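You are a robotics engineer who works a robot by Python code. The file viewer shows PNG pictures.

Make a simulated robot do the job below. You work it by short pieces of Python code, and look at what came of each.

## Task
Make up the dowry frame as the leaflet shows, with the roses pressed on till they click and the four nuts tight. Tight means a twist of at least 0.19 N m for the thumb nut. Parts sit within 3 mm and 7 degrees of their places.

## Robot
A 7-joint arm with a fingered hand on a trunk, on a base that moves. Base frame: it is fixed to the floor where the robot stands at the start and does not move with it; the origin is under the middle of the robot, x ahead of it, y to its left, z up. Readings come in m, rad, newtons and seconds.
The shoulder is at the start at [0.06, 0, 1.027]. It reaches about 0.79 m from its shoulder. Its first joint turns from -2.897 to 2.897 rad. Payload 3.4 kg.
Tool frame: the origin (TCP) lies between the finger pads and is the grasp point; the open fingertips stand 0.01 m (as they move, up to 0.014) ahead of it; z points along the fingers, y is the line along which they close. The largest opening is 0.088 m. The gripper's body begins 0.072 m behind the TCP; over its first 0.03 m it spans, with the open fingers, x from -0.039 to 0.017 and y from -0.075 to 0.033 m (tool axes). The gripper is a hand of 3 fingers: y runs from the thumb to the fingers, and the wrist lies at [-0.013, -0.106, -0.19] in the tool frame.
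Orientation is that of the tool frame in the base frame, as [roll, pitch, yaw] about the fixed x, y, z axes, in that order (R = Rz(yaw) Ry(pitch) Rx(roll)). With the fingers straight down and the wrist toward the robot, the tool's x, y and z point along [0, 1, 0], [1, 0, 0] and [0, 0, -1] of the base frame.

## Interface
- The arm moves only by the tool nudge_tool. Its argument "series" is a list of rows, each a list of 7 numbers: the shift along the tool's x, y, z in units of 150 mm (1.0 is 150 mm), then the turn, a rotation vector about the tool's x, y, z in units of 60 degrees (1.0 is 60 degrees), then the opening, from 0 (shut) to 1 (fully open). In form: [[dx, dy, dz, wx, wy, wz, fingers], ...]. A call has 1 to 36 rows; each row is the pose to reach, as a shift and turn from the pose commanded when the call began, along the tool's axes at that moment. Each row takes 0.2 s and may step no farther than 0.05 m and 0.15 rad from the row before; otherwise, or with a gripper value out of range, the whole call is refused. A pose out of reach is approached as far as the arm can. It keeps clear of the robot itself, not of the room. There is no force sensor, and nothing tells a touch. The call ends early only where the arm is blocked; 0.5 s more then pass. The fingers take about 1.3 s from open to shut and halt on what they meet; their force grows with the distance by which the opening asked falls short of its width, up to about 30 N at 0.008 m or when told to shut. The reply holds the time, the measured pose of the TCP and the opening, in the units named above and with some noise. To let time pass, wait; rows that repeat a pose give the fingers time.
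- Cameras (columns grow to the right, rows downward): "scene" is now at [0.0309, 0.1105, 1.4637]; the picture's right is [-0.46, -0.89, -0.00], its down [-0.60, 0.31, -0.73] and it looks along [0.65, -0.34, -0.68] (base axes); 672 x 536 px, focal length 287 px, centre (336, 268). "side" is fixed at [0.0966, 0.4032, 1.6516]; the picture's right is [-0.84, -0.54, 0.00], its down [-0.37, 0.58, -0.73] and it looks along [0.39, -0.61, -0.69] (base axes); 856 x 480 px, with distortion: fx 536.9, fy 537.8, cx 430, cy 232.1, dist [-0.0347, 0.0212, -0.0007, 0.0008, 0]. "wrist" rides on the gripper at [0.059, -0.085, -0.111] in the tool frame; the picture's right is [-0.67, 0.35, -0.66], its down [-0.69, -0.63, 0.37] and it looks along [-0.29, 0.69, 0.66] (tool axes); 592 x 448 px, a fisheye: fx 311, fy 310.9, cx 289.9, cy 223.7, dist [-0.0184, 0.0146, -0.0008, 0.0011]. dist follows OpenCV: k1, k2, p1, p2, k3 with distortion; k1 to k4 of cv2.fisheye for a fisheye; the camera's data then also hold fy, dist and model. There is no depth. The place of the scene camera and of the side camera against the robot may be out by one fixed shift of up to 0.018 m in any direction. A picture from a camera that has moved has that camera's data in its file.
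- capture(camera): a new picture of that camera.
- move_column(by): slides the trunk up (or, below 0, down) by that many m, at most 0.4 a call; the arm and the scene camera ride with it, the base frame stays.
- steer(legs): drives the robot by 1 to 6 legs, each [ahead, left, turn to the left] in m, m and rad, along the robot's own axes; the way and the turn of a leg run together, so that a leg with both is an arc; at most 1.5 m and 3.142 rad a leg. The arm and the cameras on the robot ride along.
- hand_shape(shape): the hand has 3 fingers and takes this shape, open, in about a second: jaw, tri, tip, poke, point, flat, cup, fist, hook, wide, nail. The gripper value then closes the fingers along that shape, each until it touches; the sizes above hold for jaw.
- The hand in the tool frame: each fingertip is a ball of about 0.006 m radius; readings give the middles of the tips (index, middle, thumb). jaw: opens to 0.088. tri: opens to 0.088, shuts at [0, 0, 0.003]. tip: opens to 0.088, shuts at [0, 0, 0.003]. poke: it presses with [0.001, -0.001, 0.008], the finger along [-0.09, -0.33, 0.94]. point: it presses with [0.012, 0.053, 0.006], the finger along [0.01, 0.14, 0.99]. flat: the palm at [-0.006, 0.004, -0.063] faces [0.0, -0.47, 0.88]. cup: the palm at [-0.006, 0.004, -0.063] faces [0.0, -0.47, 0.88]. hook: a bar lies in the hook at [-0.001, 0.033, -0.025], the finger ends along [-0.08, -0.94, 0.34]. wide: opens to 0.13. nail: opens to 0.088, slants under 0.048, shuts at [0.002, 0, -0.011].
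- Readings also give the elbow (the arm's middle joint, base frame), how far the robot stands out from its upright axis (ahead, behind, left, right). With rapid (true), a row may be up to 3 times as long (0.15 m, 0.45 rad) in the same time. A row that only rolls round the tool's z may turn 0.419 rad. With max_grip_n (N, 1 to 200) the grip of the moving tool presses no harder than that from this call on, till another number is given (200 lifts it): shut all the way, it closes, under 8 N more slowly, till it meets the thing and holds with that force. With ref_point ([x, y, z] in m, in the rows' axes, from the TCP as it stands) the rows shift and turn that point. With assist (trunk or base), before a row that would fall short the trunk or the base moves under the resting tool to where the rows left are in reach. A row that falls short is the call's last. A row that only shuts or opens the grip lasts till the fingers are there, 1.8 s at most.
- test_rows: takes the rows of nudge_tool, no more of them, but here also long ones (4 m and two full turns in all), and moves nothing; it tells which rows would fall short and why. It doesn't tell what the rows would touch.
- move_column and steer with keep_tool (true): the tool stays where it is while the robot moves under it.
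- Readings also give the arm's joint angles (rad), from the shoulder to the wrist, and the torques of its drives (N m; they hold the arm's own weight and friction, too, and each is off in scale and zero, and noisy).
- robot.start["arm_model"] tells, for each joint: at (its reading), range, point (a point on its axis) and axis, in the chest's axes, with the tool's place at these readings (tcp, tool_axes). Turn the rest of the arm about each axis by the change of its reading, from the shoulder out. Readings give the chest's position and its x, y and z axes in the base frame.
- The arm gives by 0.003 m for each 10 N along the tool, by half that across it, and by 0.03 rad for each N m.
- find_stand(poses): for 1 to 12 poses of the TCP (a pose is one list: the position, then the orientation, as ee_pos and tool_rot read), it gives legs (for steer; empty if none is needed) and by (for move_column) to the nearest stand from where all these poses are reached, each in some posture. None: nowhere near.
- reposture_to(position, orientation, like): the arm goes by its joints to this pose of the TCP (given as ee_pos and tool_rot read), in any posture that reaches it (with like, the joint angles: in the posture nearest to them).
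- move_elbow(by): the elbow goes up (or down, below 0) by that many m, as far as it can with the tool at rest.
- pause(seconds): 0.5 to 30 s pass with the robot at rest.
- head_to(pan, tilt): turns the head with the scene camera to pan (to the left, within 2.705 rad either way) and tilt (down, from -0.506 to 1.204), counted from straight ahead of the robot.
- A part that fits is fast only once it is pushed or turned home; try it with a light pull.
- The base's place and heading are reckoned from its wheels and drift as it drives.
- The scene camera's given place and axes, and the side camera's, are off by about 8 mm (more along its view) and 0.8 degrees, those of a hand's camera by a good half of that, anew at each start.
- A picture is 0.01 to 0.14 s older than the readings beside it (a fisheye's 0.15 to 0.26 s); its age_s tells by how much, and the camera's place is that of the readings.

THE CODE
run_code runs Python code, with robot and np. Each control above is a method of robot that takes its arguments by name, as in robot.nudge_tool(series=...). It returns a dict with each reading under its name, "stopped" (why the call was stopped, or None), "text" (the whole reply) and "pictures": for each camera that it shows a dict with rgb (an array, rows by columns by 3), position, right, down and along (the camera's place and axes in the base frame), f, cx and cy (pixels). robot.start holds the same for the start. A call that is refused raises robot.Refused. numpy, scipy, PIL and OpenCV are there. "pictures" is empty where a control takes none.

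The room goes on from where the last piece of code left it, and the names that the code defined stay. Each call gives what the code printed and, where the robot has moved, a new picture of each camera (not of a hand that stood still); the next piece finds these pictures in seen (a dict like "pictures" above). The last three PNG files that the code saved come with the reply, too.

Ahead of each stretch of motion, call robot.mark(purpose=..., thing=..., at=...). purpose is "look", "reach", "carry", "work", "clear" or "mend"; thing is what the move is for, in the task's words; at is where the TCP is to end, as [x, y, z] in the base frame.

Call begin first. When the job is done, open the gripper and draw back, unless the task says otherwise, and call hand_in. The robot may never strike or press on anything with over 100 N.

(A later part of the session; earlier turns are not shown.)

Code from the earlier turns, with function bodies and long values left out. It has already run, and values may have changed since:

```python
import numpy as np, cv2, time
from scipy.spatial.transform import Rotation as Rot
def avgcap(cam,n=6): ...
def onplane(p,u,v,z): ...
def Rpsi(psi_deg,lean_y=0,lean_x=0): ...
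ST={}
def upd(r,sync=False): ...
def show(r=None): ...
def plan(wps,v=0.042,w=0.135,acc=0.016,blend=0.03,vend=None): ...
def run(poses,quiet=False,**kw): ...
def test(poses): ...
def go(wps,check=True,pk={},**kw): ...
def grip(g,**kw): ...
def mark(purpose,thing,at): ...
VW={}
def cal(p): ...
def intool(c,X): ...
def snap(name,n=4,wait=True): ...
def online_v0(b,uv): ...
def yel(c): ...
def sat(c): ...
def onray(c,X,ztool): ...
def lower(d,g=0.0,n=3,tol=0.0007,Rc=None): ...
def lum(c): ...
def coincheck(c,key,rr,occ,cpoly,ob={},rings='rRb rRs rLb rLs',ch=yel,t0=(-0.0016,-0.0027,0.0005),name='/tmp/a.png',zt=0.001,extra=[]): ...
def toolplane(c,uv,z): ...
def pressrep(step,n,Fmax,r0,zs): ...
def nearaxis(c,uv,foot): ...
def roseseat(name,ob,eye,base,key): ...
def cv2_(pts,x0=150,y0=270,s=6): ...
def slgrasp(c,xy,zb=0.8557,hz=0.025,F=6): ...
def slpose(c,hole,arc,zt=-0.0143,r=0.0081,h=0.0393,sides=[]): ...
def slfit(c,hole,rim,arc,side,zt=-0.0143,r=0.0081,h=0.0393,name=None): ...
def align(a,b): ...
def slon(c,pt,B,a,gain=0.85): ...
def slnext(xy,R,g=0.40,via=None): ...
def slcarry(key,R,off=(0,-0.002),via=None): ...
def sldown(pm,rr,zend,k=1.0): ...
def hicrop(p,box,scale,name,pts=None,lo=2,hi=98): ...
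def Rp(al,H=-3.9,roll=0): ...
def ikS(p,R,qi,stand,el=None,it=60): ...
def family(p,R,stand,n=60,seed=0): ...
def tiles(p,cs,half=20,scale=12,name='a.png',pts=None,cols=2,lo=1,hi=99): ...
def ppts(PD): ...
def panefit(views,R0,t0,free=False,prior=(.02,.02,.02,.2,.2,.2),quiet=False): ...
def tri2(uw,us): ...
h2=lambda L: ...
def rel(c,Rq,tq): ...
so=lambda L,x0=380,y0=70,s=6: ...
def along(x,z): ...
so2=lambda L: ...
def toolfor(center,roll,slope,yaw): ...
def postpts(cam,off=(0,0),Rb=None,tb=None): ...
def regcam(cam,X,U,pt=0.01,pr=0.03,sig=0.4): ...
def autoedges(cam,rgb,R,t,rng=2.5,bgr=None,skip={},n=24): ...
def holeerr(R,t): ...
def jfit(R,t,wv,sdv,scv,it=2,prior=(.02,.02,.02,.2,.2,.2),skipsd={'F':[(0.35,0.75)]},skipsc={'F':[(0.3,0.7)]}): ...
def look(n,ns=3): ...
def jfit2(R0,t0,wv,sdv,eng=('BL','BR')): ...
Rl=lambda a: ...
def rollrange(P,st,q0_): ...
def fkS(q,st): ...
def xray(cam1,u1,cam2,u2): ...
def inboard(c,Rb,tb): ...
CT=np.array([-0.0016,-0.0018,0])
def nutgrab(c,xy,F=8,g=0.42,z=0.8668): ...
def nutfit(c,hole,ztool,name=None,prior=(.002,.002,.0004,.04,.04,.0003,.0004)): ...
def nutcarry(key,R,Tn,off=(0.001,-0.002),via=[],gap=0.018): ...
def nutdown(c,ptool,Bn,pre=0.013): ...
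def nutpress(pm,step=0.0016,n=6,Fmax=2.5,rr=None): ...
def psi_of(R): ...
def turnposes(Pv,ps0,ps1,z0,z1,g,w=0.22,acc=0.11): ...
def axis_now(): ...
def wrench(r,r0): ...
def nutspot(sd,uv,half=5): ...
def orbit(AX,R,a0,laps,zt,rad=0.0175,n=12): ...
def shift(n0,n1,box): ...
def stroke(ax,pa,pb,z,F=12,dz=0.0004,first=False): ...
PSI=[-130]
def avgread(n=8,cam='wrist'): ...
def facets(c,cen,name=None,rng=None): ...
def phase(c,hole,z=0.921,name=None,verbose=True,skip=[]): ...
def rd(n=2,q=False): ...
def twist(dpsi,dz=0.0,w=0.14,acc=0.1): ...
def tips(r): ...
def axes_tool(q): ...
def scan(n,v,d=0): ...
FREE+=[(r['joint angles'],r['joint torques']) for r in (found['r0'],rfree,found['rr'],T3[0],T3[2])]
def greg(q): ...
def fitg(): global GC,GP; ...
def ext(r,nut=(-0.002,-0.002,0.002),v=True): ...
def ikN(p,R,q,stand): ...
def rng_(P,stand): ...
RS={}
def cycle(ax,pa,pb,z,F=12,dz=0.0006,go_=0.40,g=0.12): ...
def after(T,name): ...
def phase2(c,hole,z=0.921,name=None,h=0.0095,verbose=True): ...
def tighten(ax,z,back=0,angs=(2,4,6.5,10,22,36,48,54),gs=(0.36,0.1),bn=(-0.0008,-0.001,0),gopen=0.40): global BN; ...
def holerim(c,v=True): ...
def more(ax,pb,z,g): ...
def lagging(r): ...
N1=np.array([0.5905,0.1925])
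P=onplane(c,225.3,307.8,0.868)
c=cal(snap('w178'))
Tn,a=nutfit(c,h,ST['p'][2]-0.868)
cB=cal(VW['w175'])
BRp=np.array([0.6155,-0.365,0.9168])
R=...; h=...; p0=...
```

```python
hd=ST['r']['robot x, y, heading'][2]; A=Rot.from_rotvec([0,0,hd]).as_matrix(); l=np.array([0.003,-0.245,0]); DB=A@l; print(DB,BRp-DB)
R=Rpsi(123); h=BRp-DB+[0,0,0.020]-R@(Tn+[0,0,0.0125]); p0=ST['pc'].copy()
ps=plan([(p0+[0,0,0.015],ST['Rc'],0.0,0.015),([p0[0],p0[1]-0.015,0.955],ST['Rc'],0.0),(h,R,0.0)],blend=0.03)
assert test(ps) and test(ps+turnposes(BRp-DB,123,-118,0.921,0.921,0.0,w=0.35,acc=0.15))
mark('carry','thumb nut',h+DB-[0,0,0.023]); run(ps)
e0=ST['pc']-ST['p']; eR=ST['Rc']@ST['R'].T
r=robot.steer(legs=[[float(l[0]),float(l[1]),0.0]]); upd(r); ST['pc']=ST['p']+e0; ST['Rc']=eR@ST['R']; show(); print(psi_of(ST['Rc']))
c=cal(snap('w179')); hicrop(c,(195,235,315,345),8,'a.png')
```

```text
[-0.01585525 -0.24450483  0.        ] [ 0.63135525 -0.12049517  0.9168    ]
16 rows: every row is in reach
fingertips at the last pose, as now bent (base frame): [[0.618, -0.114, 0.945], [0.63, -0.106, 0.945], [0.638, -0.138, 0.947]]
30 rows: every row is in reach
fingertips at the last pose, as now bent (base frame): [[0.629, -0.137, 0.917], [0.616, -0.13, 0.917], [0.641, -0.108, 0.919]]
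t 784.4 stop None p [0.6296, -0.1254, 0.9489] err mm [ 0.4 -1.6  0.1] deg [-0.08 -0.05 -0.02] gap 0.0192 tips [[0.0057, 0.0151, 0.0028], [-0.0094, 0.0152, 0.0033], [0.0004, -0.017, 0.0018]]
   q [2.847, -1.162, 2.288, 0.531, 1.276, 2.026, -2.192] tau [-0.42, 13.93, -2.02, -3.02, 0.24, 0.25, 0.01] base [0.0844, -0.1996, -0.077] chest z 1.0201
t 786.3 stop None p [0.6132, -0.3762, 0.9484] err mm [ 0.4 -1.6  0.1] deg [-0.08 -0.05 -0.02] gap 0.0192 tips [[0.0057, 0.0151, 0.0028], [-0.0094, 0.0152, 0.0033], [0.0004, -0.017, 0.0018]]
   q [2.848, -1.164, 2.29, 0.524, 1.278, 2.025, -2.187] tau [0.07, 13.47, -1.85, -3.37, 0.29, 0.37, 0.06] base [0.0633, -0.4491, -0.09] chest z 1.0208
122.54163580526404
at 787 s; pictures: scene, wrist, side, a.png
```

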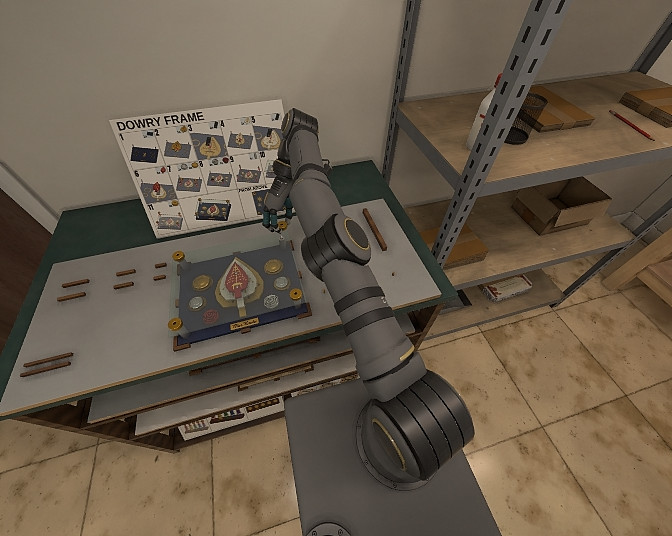

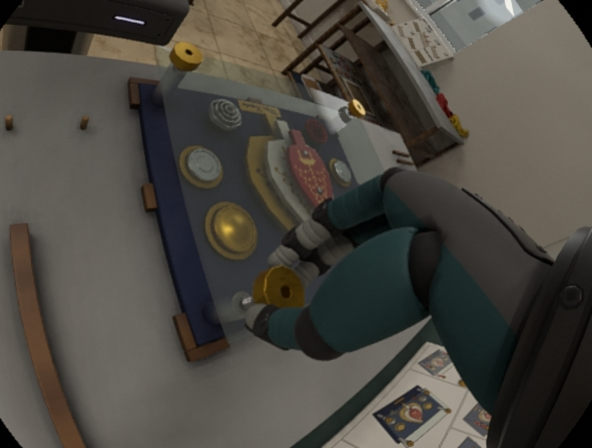

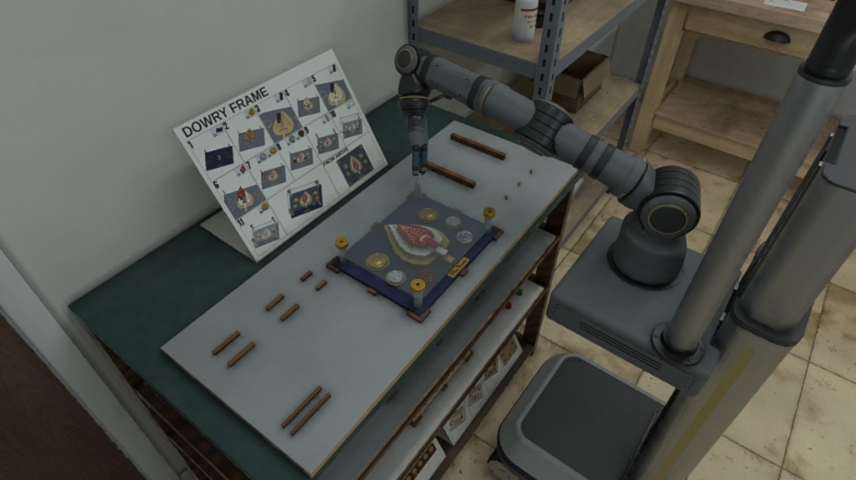

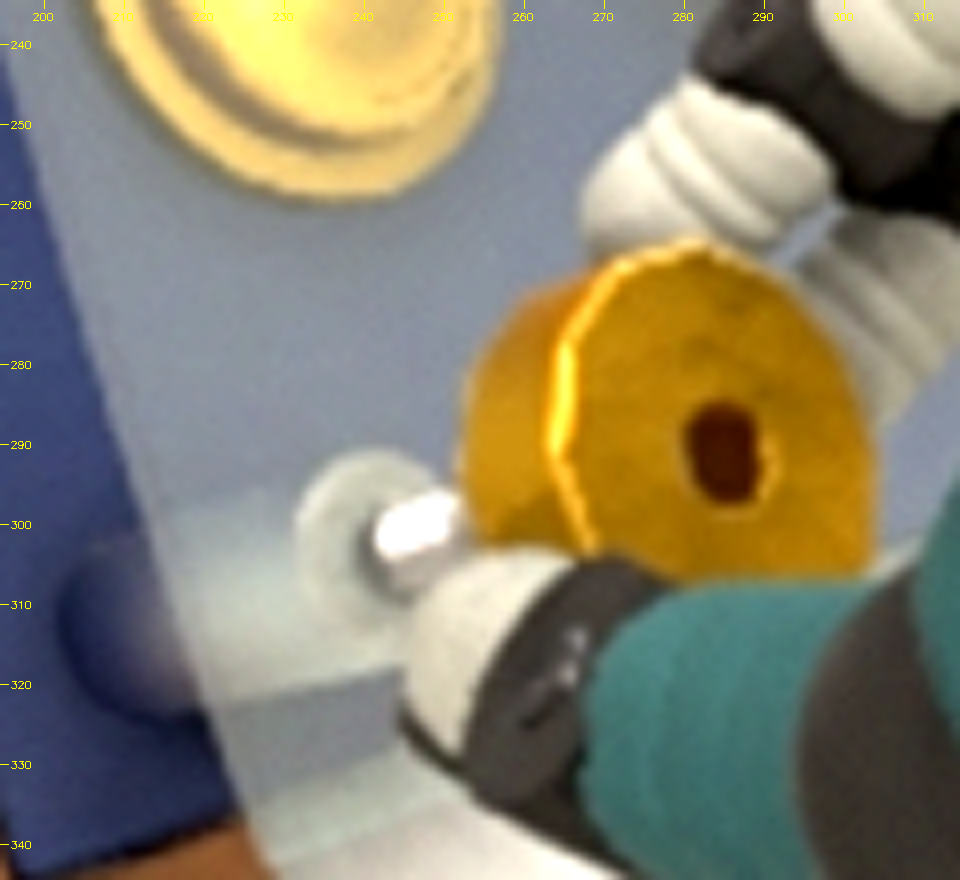

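```python
FREE.append((ST['r']['joint angles'],ST['r']['joint torques']))
h,_=holerim(c); Tn,a=nutfit(c,h,-0.0003,'a.png',prior=(.002,.002,.0004,.08,.08,.0003,.0002))
pt_=intool(c,onplane(c,254.3,299.6,0.9168)); print('tip',np.round(pt_*1e3,1),'sleeve',np.round(intool(c,onplane(c,242.8,304,0.905))*1e3,1),'bottom hole',np.round((Tn+a*0.0123)*1e3,1),a)
tipw=ST['p']+c['tR']@pt_; print(tipw, np.degrees(Rot.from_matrix(ST['Rc']@Rpsi(122.54).T).as_rotvec()))
Bn=np.array([-0.0038,0.0008,0]); BN=Bn.copy()
for pb in (-120,-117,-114):
    test([(np.r_[tipw[:2],0.924]-ST['Rc']@Bn,ST['Rc'],0.0)]+turnposes(tipw,122.5,pb,0.922,0.920,0.0,w=0.27,acc=0.11))
```

```text
hole [284.98 291.26] rim 249.98 diff 35.0 edge -7.1
cyl [ 0.6155 -0.3727  0.9487] tilt [ 3.8 -2. ] r,h [12.6  9.6] n 60 med px 0.15
hole in tool [-3.9  1.  -0.3] fit top [-4.1  1.8 -0.3] tilt [ 2.  -3.8]
tip [-6.5  5.6 31.6] sleeve [-6.7  5.2 43.4] bottom hole [-3.6  0.9 11.9] [ 0.03569241 -0.06620947  0.99716717]
[ 0.61561977 -0.36835487  0.91690246] [-0.09699679 -0.061025    0.00163507]
19 rows: every row is in reach
fingertips at the last pose, as now bent (base frame): [[0.616, -0.387, 0.917], [0.604, -0.38, 0.916], [0.628, -0.357, 0.918]]
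19 rows: every row is in reach
fingertips at the last pose, as now bent (base frame): [[0.617, -0.387, 0.917], [0.604, -0.381, 0.916], [0.627, -0.356, 0.918]]
19 rows: every row is in reach
fingertips at the last pose, as now bent (base frame): [[0.618, -0.387, 0.917], [0.605, -0.381, 0.916], [0.626, -0.356, 0.918]]
at 787 s; pictures: scene, wrist, side, a.png
```

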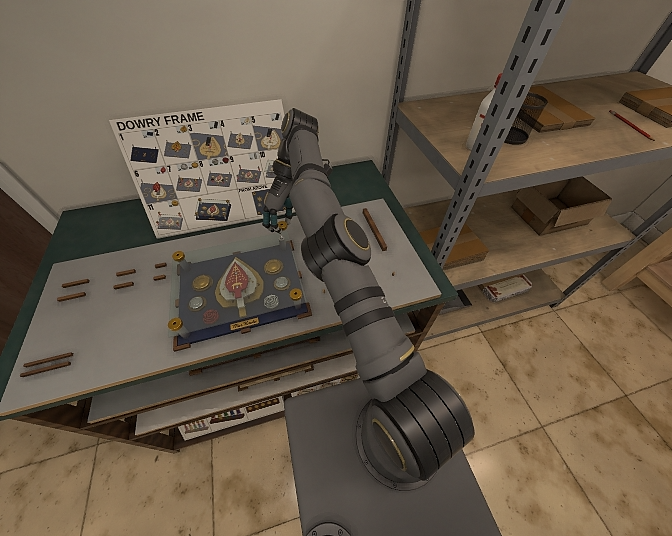

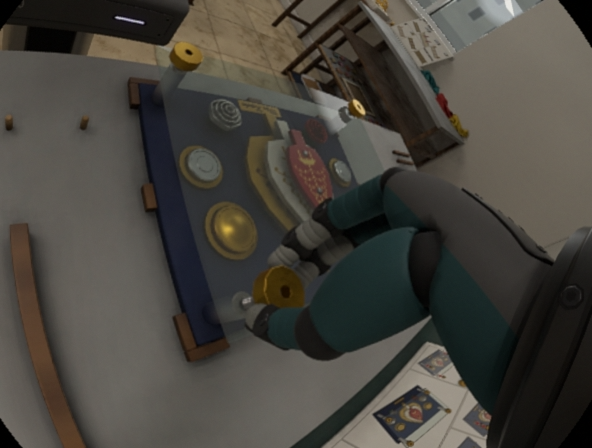

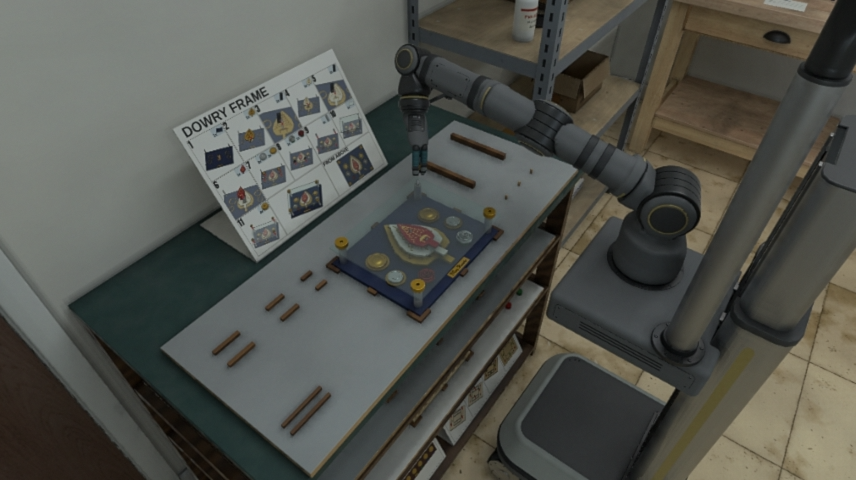

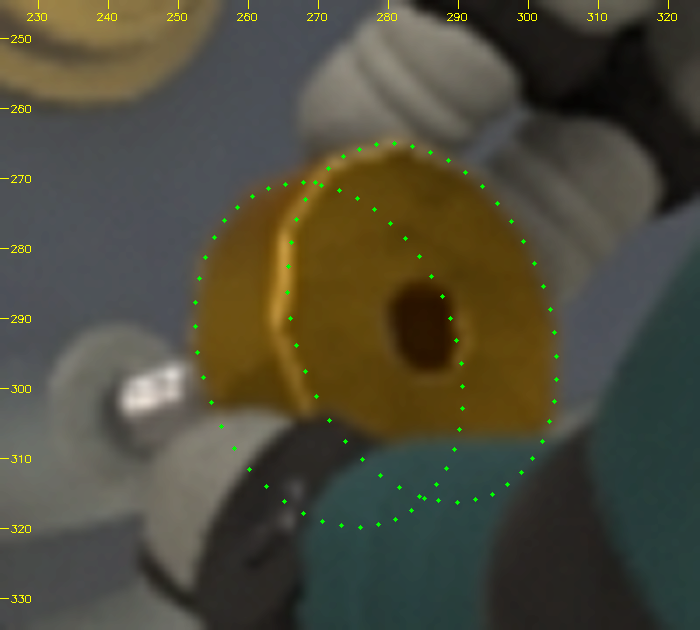

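```python
Bn=np.array([-0.0032,0.0002,0])
pm=nutdown(c,np.array([-0.0065,0.0054,0.0316]),Bn,pre=0.0135)
rr=nutpress(pm,step=0.0018,n=5,Fmax=3.8)
c=cal(snap('w180',wait=False)); hicrop(c,(215,235,335,345),8,'a.png'); show(); ext(ST['r']); holerim(c)
```

```text
d [  0.    6.1 -18.1]
miss [ 1.4 -0.6 -1.8] [-0.4  0.5 -0.1]
cmd z -1.1 pos [ 1.1 -1.7  1.2] F [ 0.  -0.7  0.3]
cmd z -2.9 pos [-1.3  1.  -2.1] F [-0.   0.  -0.1]
cmd z -4.7 pos [ 0.3 -0.  -4.8] F [ 0.6 -0.5 -0.3]
cmd z -6.5 pos [ 0.8  1.3 -6.2] F [-0.2 -0.   0.4]
cmd z -8.3 pos [-1.5 -0.  -6.6] F [2.2 1.5 1.6]
t 791.2 stop None p [0.6116, -0.3704, 0.9238] err mm [-1.6 -1.2  1.8] deg [-0.02 -0.15 -0.14] gap 0.0165 tips [[0.0044, 0.0135, 0.0033], [-0.0102, 0.0149, 0.004], [-0.0001, -0.0167, 0.0031]]
   q [2.791, -1.168, 2.274, 0.637, 1.264, 1.967, -2.253] tau [0.42, 12.92, -2.5, -2.32, -0.23, 0.59, 0.06] base [0.0633, -0.4489, -0.09] chest z 1.0208
t 791.2 F [-2.6  0.5 -1.4] twist -0.045 +- 0.044 res [-0.11  0.24  0.11  0.1  -0.02 -0.01 -0.  ]
hole [285.28 292.75] rim 246.78 diff 38.5 edge -4.6
at 791 s; pictures: scene, wrist, side, a.png
```

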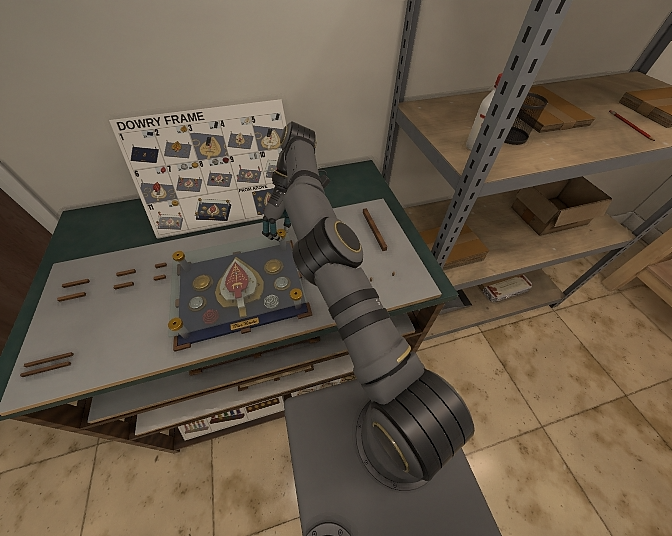

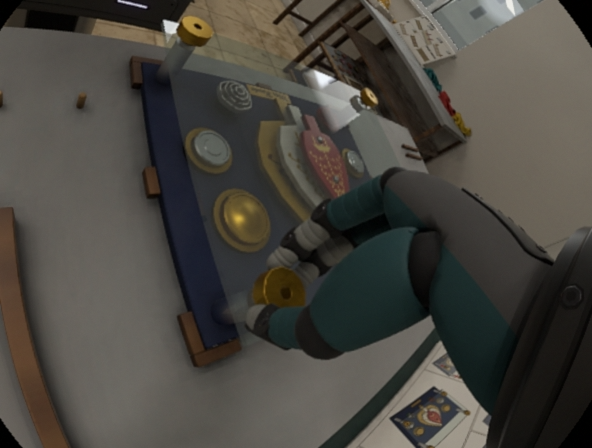

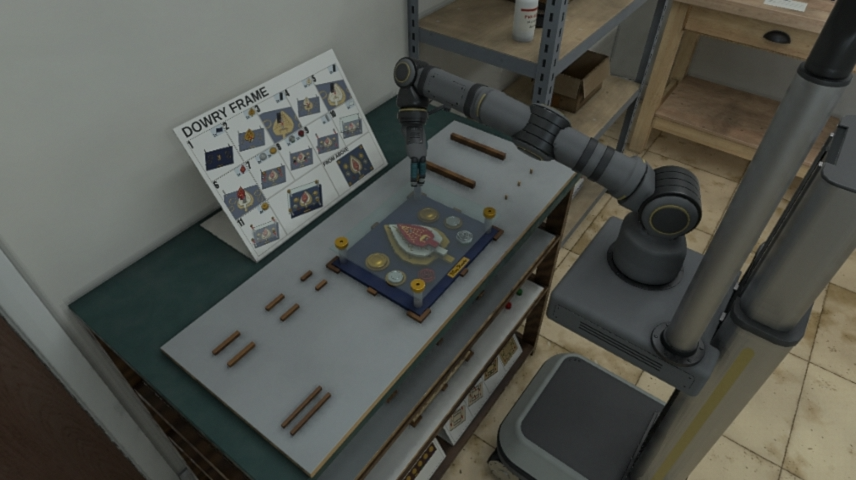

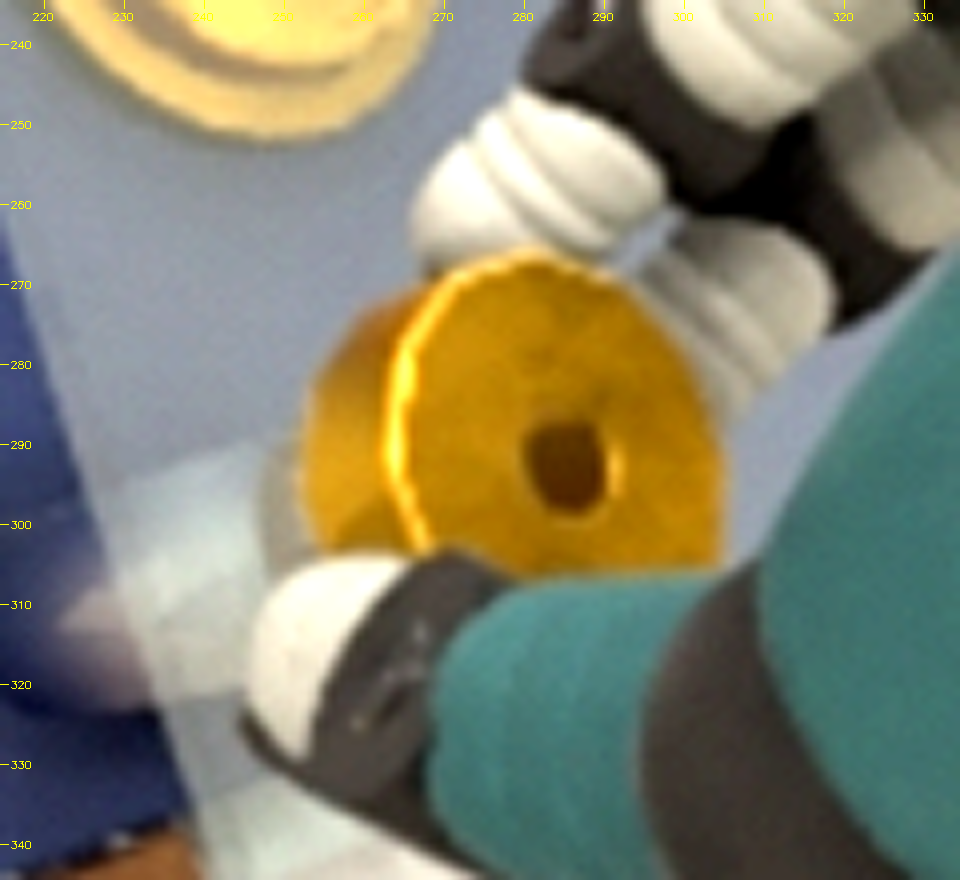

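```python
BN=np.array([-0.0039,-0.0003,0]); AX=axis_now()[:2]; print(AX, ST['pc']+ST['Rc']@BN); AX=0.55*AX+0.45*(ST['pc']+ST['Rc']@BN)[:2]
ps=turnposes(AX,122.5,-118,0.9213,0.9210,0.0,w=0.27,acc=0.11); mark('work','thumb nut',ps[-1][0])
assert test(ps); run(ps,max_grip_n=12); PSI[0]=-118; ext(ST['r']); print(axis_now())
c=cal(snap('w181',wait=False)); hicrop(c,(215,235,335,345),8,'a.png'); h,_=holerim(c); print(np.round(onplane(c,*h,0.9245)+(ST['p']-c['tp'])/2,4))
VW['sd181']=avgcap('side',6); hicrop(VW['sd181'],(385,150,455,220),12,'b.png')
```

```text
[ 0.61505342 -0.36856321] [ 0.61667687 -0.36735313  0.92204501]
18 rows: every row is in reach
fingertips at the last pose, as now bent (base frame): [[0.617, -0.387, 0.918], [0.603, -0.381, 0.917], [0.627, -0.357, 0.919]]
t 795.4 stop None p [0.6186, -0.3711, 0.9231] err mm [-0.5 -1.   2.1] deg [-0.6  -0.07 -0.13] gap 0.0155 tips [[0.0046, 0.0122, 0.0033], [-0.0082, 0.0146, 0.0037], [-0.0018, -0.0163, 0.0032]]
   q [2.491, -1.335, 1.847, 0.447, 0.644, 2.011, 2.037] tau [1.41, 12.92, -2.93, -1.23, -0.68, -0.36, 0.2] base [0.0632, -0.4489, -0.09] chest z 1.018
t 795.4 F [-3.  -0.4 -1.5] twist 0.096 +- 0.046 res [ 0.4  -0.14  0.41 -0.27 -0.02  0.02  0.  ]
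[ 0.61530226 -0.36899661  0.92307402]
hole [287.71 294.66] rim 248.81 diff 38.9 edge -10.6
[ 0.6139 -0.3682  0.9245]
at 795 s; pictures: scene, wrist, side, a.png, b.png
```

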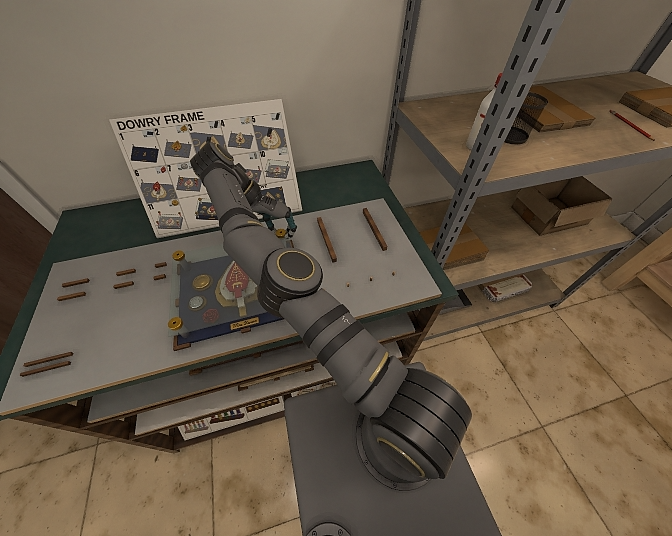

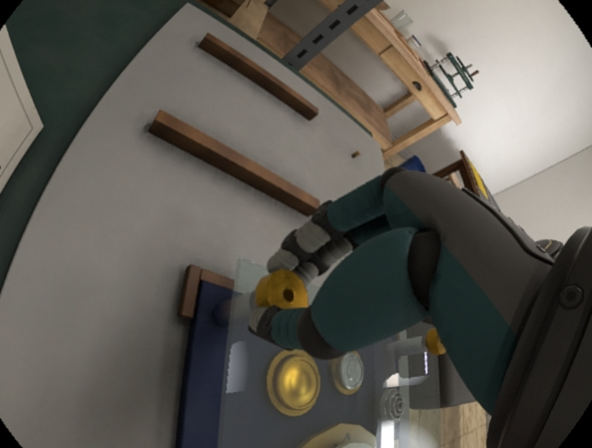

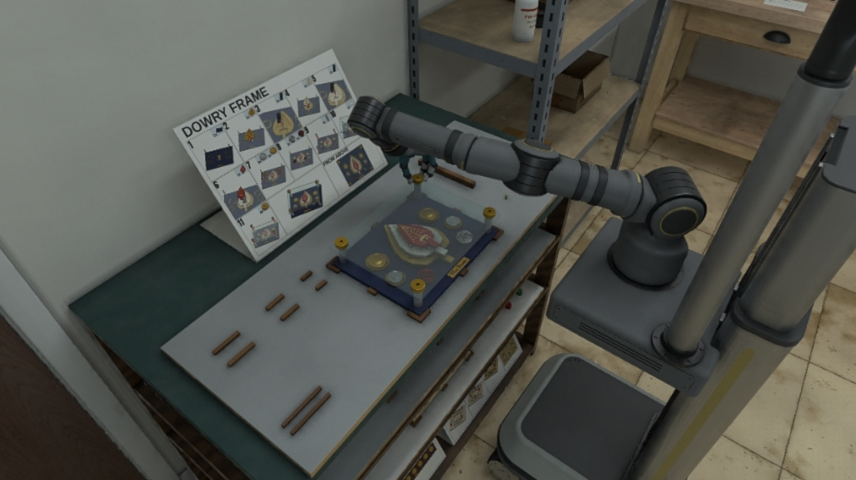

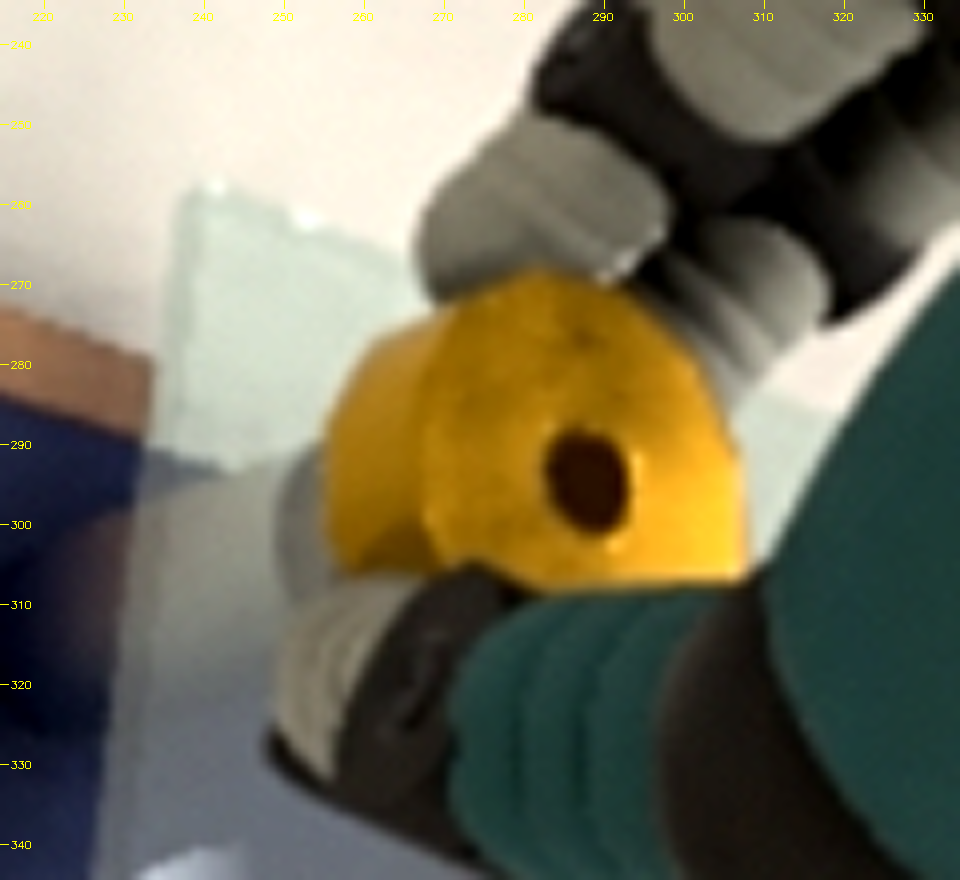

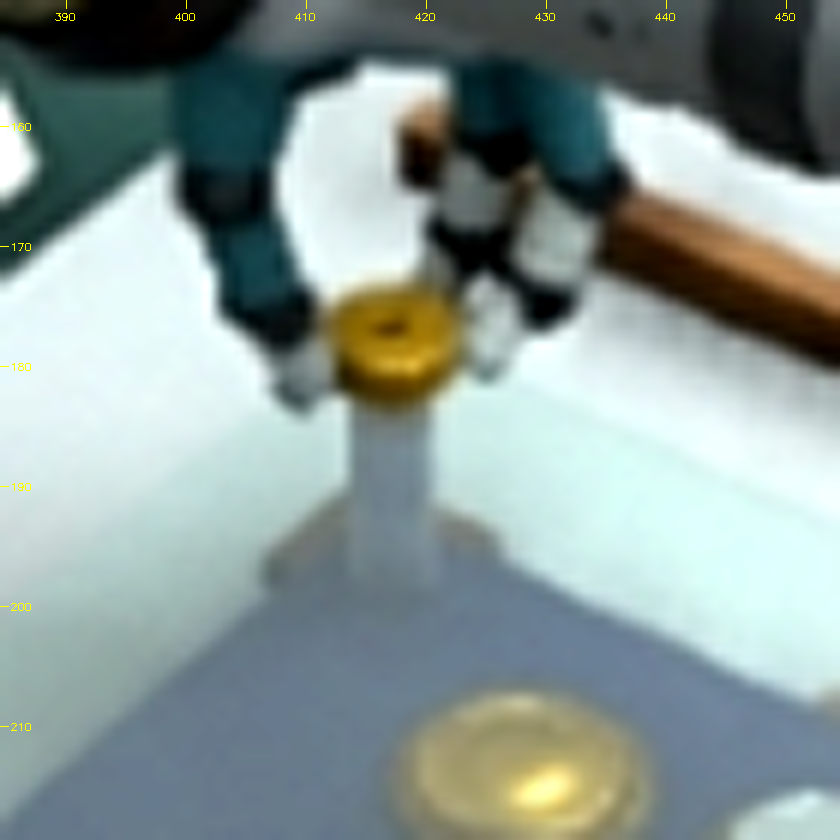

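```python
AX=np.array([0.6149,-0.3684]); BN=np.array([-0.0013,-0.0010,0]); BX=[(412,172,423,184),(417,206,438,220),(406,190,427,200)]
for k,z in ((182,0.9226),(183,0.9219)):
    RS[k]=cycle(AX,122.5,-117,z); VW['sd%d'%k]=avgcap('side',6); c=cal(snap('w%d'%k,n=3,wait=False)); holerim(c)
    print([np.round(shift('sd181','sd%d'%k,b),2) for b in BX])
hicrop(c,(215,235,335,345),8,'a.png')
```

```text
29 rows; gap 0.0188 tips [[4.6, 12.2, 3.3], [-10.4, 14.9, 3.3], [-0.9, -16.4, 1.8]] err tool [ 2.1 -0.8 -0.1] z 0.9221
t 803.7 F [ 2.9 -5.7 -1.5] twist 0.092 +- 0.046 res [ 0.39 -0.22  0.34 -0.29 -0.02  0.02  0.  ]
hole [284.56 293.21] rim 246.56 diff 38.0 edge -6.9
[array([0.07, 0.18]), array([-0.07, -0.05]), array([ 0.04, -0.03])]
29 rows; gap 0.0194 tips [[5.8, 13.6, 3.4], [-10.1, 14.1, 2.3], [0.3, -17.2, 2.5]] err tool [ 1.8 -0.7 -0.4] z 0.9217
t 812.1 F [ 3.2 -6.4 -1. ] twist 0.091 +- 0.046 res [ 0.35 -0.29  0.3  -0.29 -0.02  0.02  0.  ]
hole [282.3  292.74] rim 244.7 diff 37.6 edge -11.4
[array([-0.19,  0.29]), array([-0.39, -0.22]), array([-0.  , -0.05])]
at 812 s; pictures: scene, wrist, side, a.png
```

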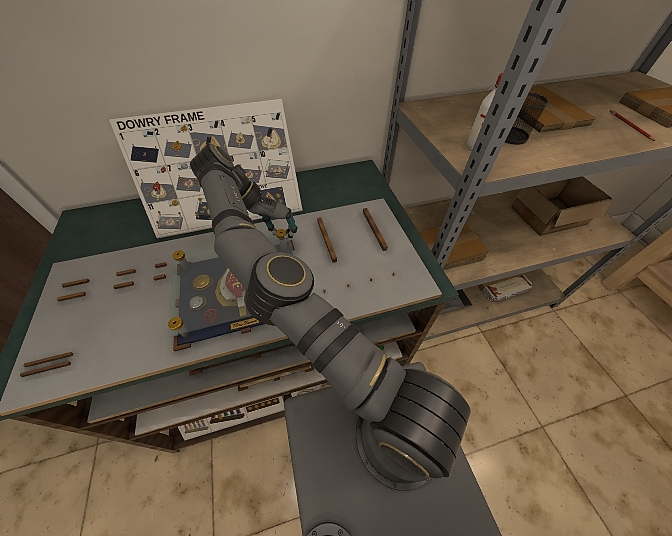

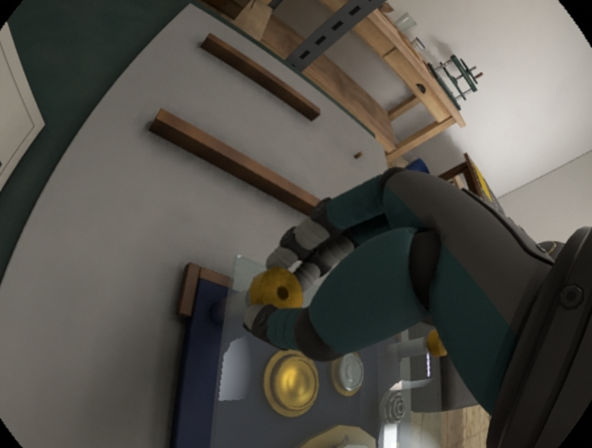

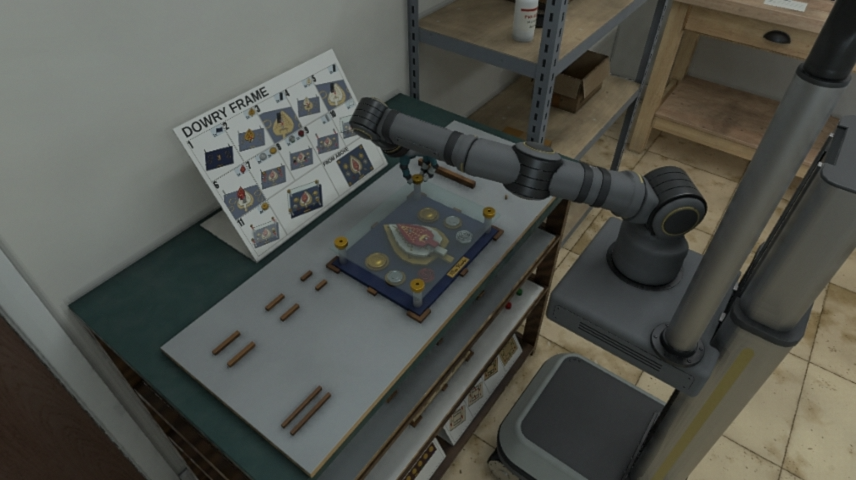

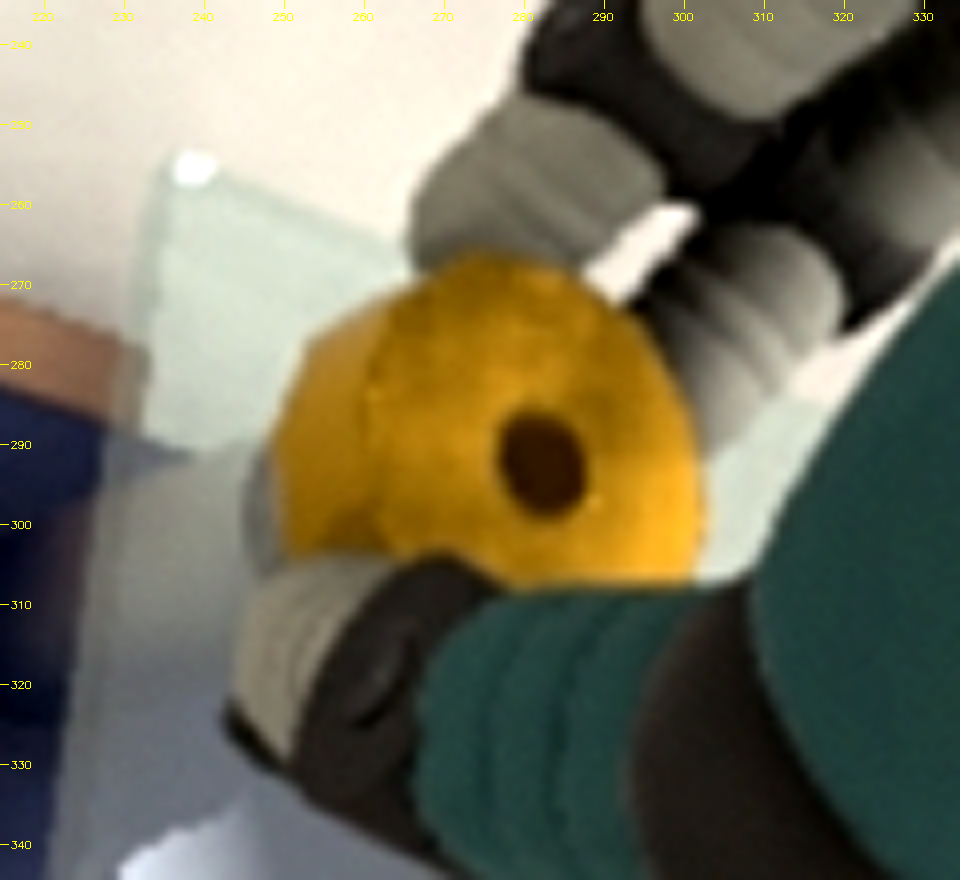

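```python
BN=np.array([-0.0008,-0.0002,0])
for k,z,F,g in ((184,0.9213,12,0.12),(185,0.9207,12,0.12),(186,0.9202,10,0.14)):
    RS[k]=r=cycle(AX,122.5,-117,z,F=F,g=g,dz=0.0005); VW['sd%d'%k]=avgcap('side',6); c=cal(snap('w%d'%k,n=3,wait=False)); holerim(c)
    print([np.round(shift('sd181','sd%d'%k,b),2) for b in BX])
    if lagging(r): print('lag'); break
hicrop(c,(215,235,335,345),8,'a.png')
```

```text
29 rows; gap 0.0179 tips [[5.1, 13.0, 3.3], [-8.4, 13.9, 3.3], [0.0, -17.6, 2.1]] err tool [ 3.7 -0.5  0. ] z 0.9208
t 820.4 F [ 5.5 -1.9 -1.6] twist 0.086 +- 0.046 res [ 0.45 -0.12  0.32 -0.27 -0.    0.02  0.  ]
hole [283.93 293.59] rim 247.43 diff 36.5 edge -11.2
[array([-0.21,  0.62]), array([-0.29, -0.16]), array([ 0.  , -0.07])]
lag
at 820 s; pictures: scene, wrist, side, a.png
```

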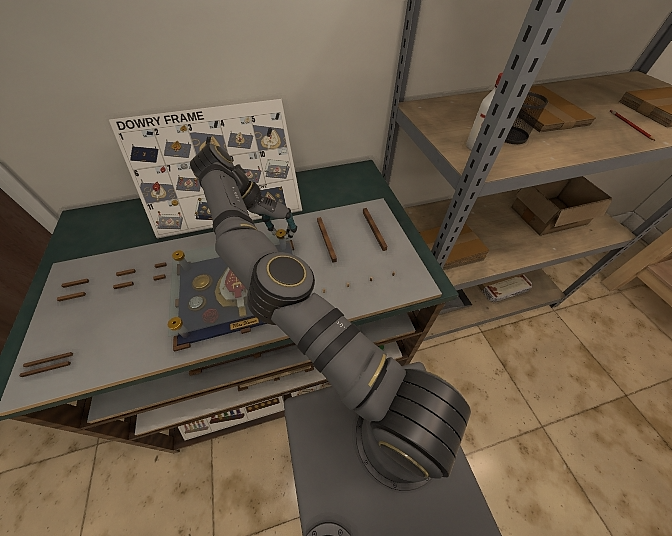

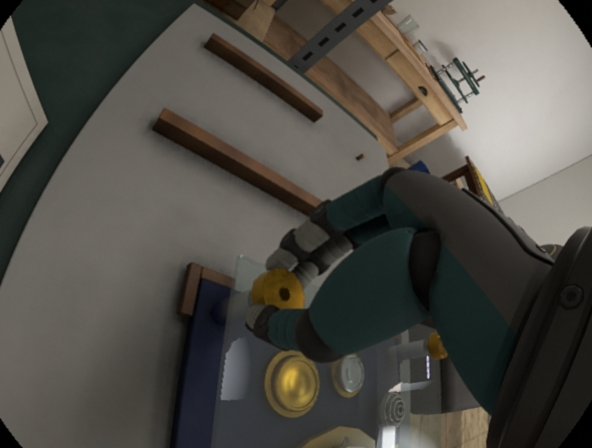

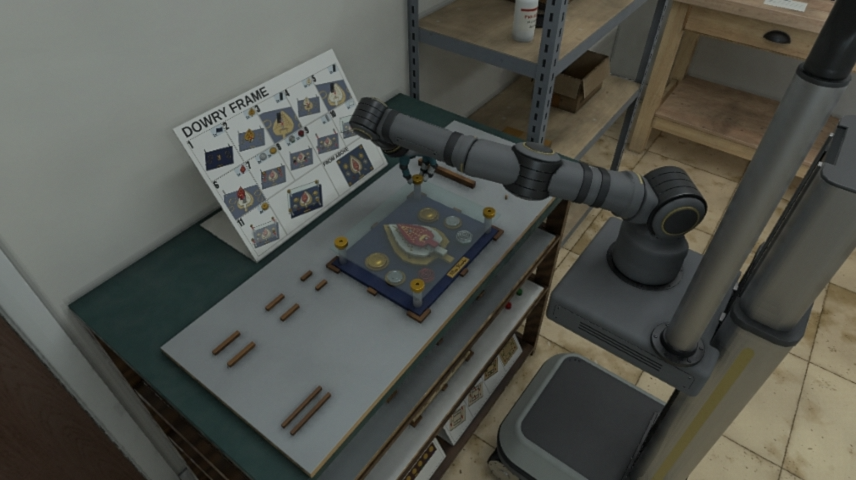

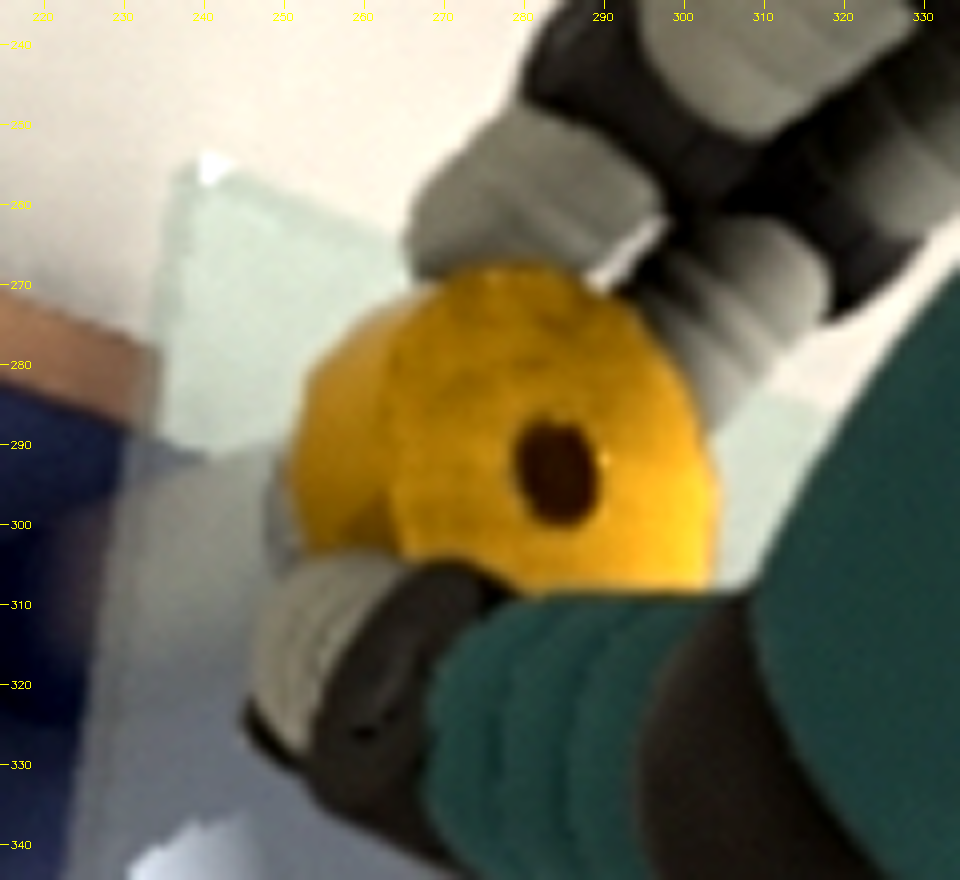

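```python
P=onplane(c,283.9,293.6,0.9224); print(np.round(P,4),np.round(P+ST['p']-c['tp'],4)); AX=0.4*AX+0.6*(P+(ST['p']-c['tp'])/2)[:2]; print(AX); BN=np.array([-0.0015,-0.0005,0])
for k,z,F,g in ((185,0.9207,12,0.12),(186,0.9202,10,0.14)):
    RS[k]=r=cycle(AX,122.5,-117,z,F=F,g=g,dz=0.0005); VW['sd%d'%k]=avgcap('side',6); c=cal(snap('w%d'%k,n=3,wait=False)); holerim(c)
    print([np.round(shift('sd181','sd%d'%k,b),2) for b in BX])
    if r['fingertips'][2][1]>-0.012 or r['fingertips'][2][0]<-0.003: print('lag'); break
hicrop(c,(215,235,335,345),8,'a.png')
```

```text
[ 0.6146 -0.3677  0.9224] [ 0.616  -0.3679  0.9214]
[ 0.61514463 -0.36802098]
29 rows; gap 0.0192 tips [[6.3, 13.2, 3.3], [-9.0, 15.1, 2.1], [0.0, -17.6, 2.1]] err tool [ 2.  -1.3 -0.1] z 0.9203
t 828.7 F [ 3.2 -4.4 -0.7] twist 0.097 +- 0.046 res [ 0.39 -0.3   0.32 -0.33 -0.02  0.03  0.  ]
hole [283.38 292.89] rim 247.38 diff 36.0 edge -14.1
[array([-0.38,  0.82]), array([-0.38, -0.27]), array([-0.01, -0.06])]
29 rows; gap 0.0183 tips [[5.4, 13.1, 3.1], [-8.9, 13.1, 3.0], [0.4, -17.1, 3.2]] err tool [2.7 1.8 0.3] z 0.9194
t 837.1 F [ 3.6 -5.1 -1.2] twist 0.096 +- 0.046 res [ 0.36 -0.27  0.34 -0.29 -0.02  0.02  0.  ]
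hole [282.57 293.91] rim 247.37 diff 35.2 edge -16.7
[array([-0.18,  1.09]), array([-0.27, -0.2 ]), array([ 0.01, -0.06])]
at 837 s; pictures: scene, wrist, side, a.png
```

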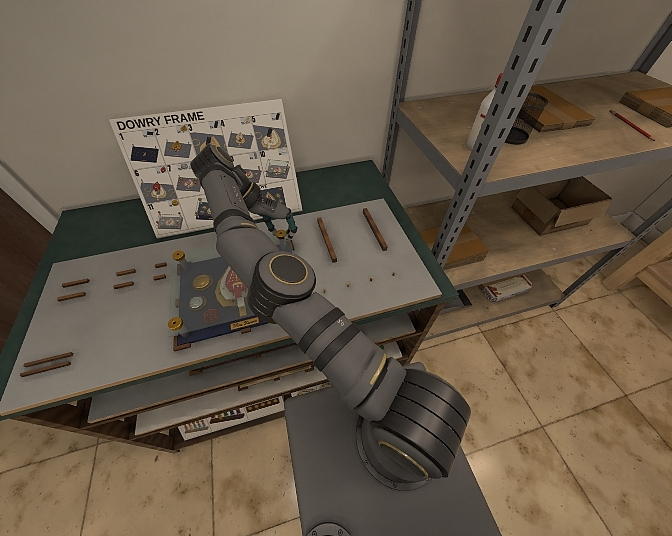

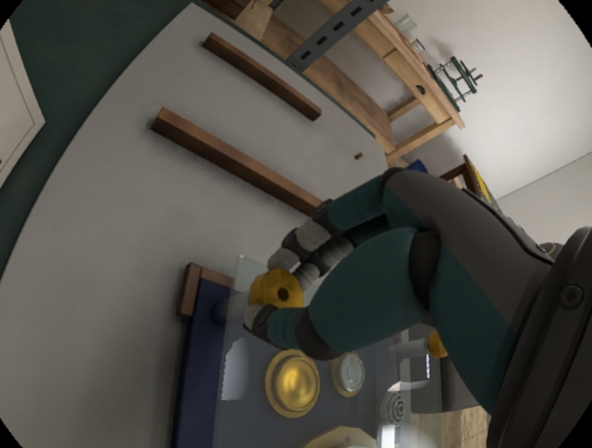

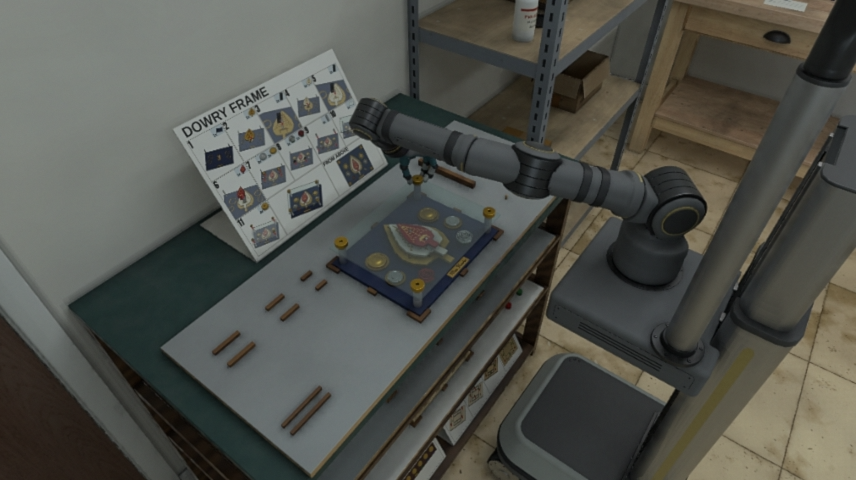

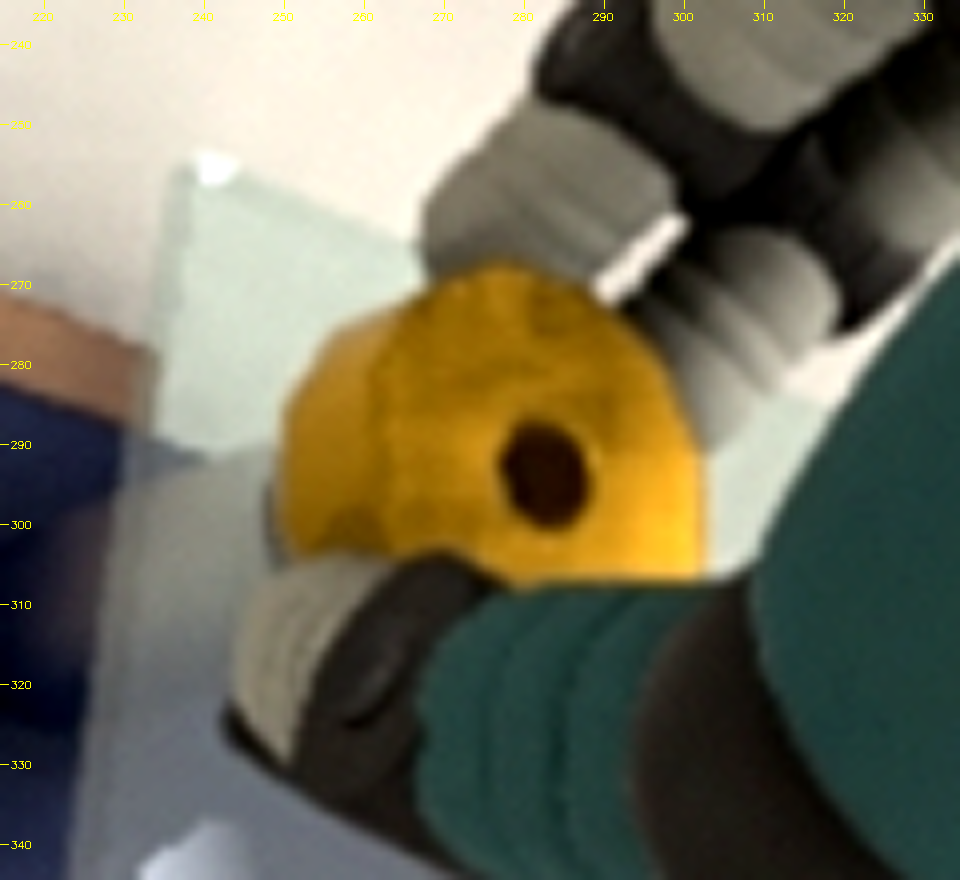

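```python
def lagging(r):
    t=np.array(r['fingertips'])*1e3; F,T=ext(r,v=False)
    return t[2,0]<-2.8 or t[2,0]>2.5 or t[0,0]>7.8 or abs(F[0])>8.5 or T>0.135
BN=np.array([-0.0008,-0.0005,0])
RS[187]=r=cycle(AX,122.5,15,0.9199,dz=0.0002,F=10,g=0.14)
if not lagging(r): RS[188]=r=more(AX,-45,0.9196,0.14)
print(lagging(r),PSI)
if lagging(r):
    grip(0.40,quiet=True); FREE.append((ST['r']['joint angles'],ST['r']['joint torques']))
c=cal(snap('w188',n=4)); h,_=holerim(c); hicrop(c,(215,235,335,345),8,'b.png')
```

```text
23 rows; gap 0.0193 tips [[4.8, 17.1, 3.9], [-10.4, 14.8, 3.1], [-0.7, -15.6, 2.4]] err tool [-0.9 -0.6 -1. ] z 0.9207
t 844.2 F [ 1.4 -2.4 -1.1] twist 0.114 +- 0.047 res [-0.07 -0.34 -0.15 -0.05 -0.02  0.01  0.  ]
gap 0.0205 tips [[4.6, 15.0, 2.8], [-10.8, 15.4, 0.9], [-1.9, -16.1, 1.7]] err tool [-1.6  1.2  0.3] z 0.9193
t 845.7 F [-0.4 -3.1 -0.1] twist 0.194 +- 0.047 res [ 0.28 -0.54 -0.05 -0.27 -0.04  0.04  0.  ]
True [-45]
hole [279.68 289.51] rim 245.58 diff 34.1 edge -15.0
at 848 s; pictures: scene, wrist, side, b.png
```

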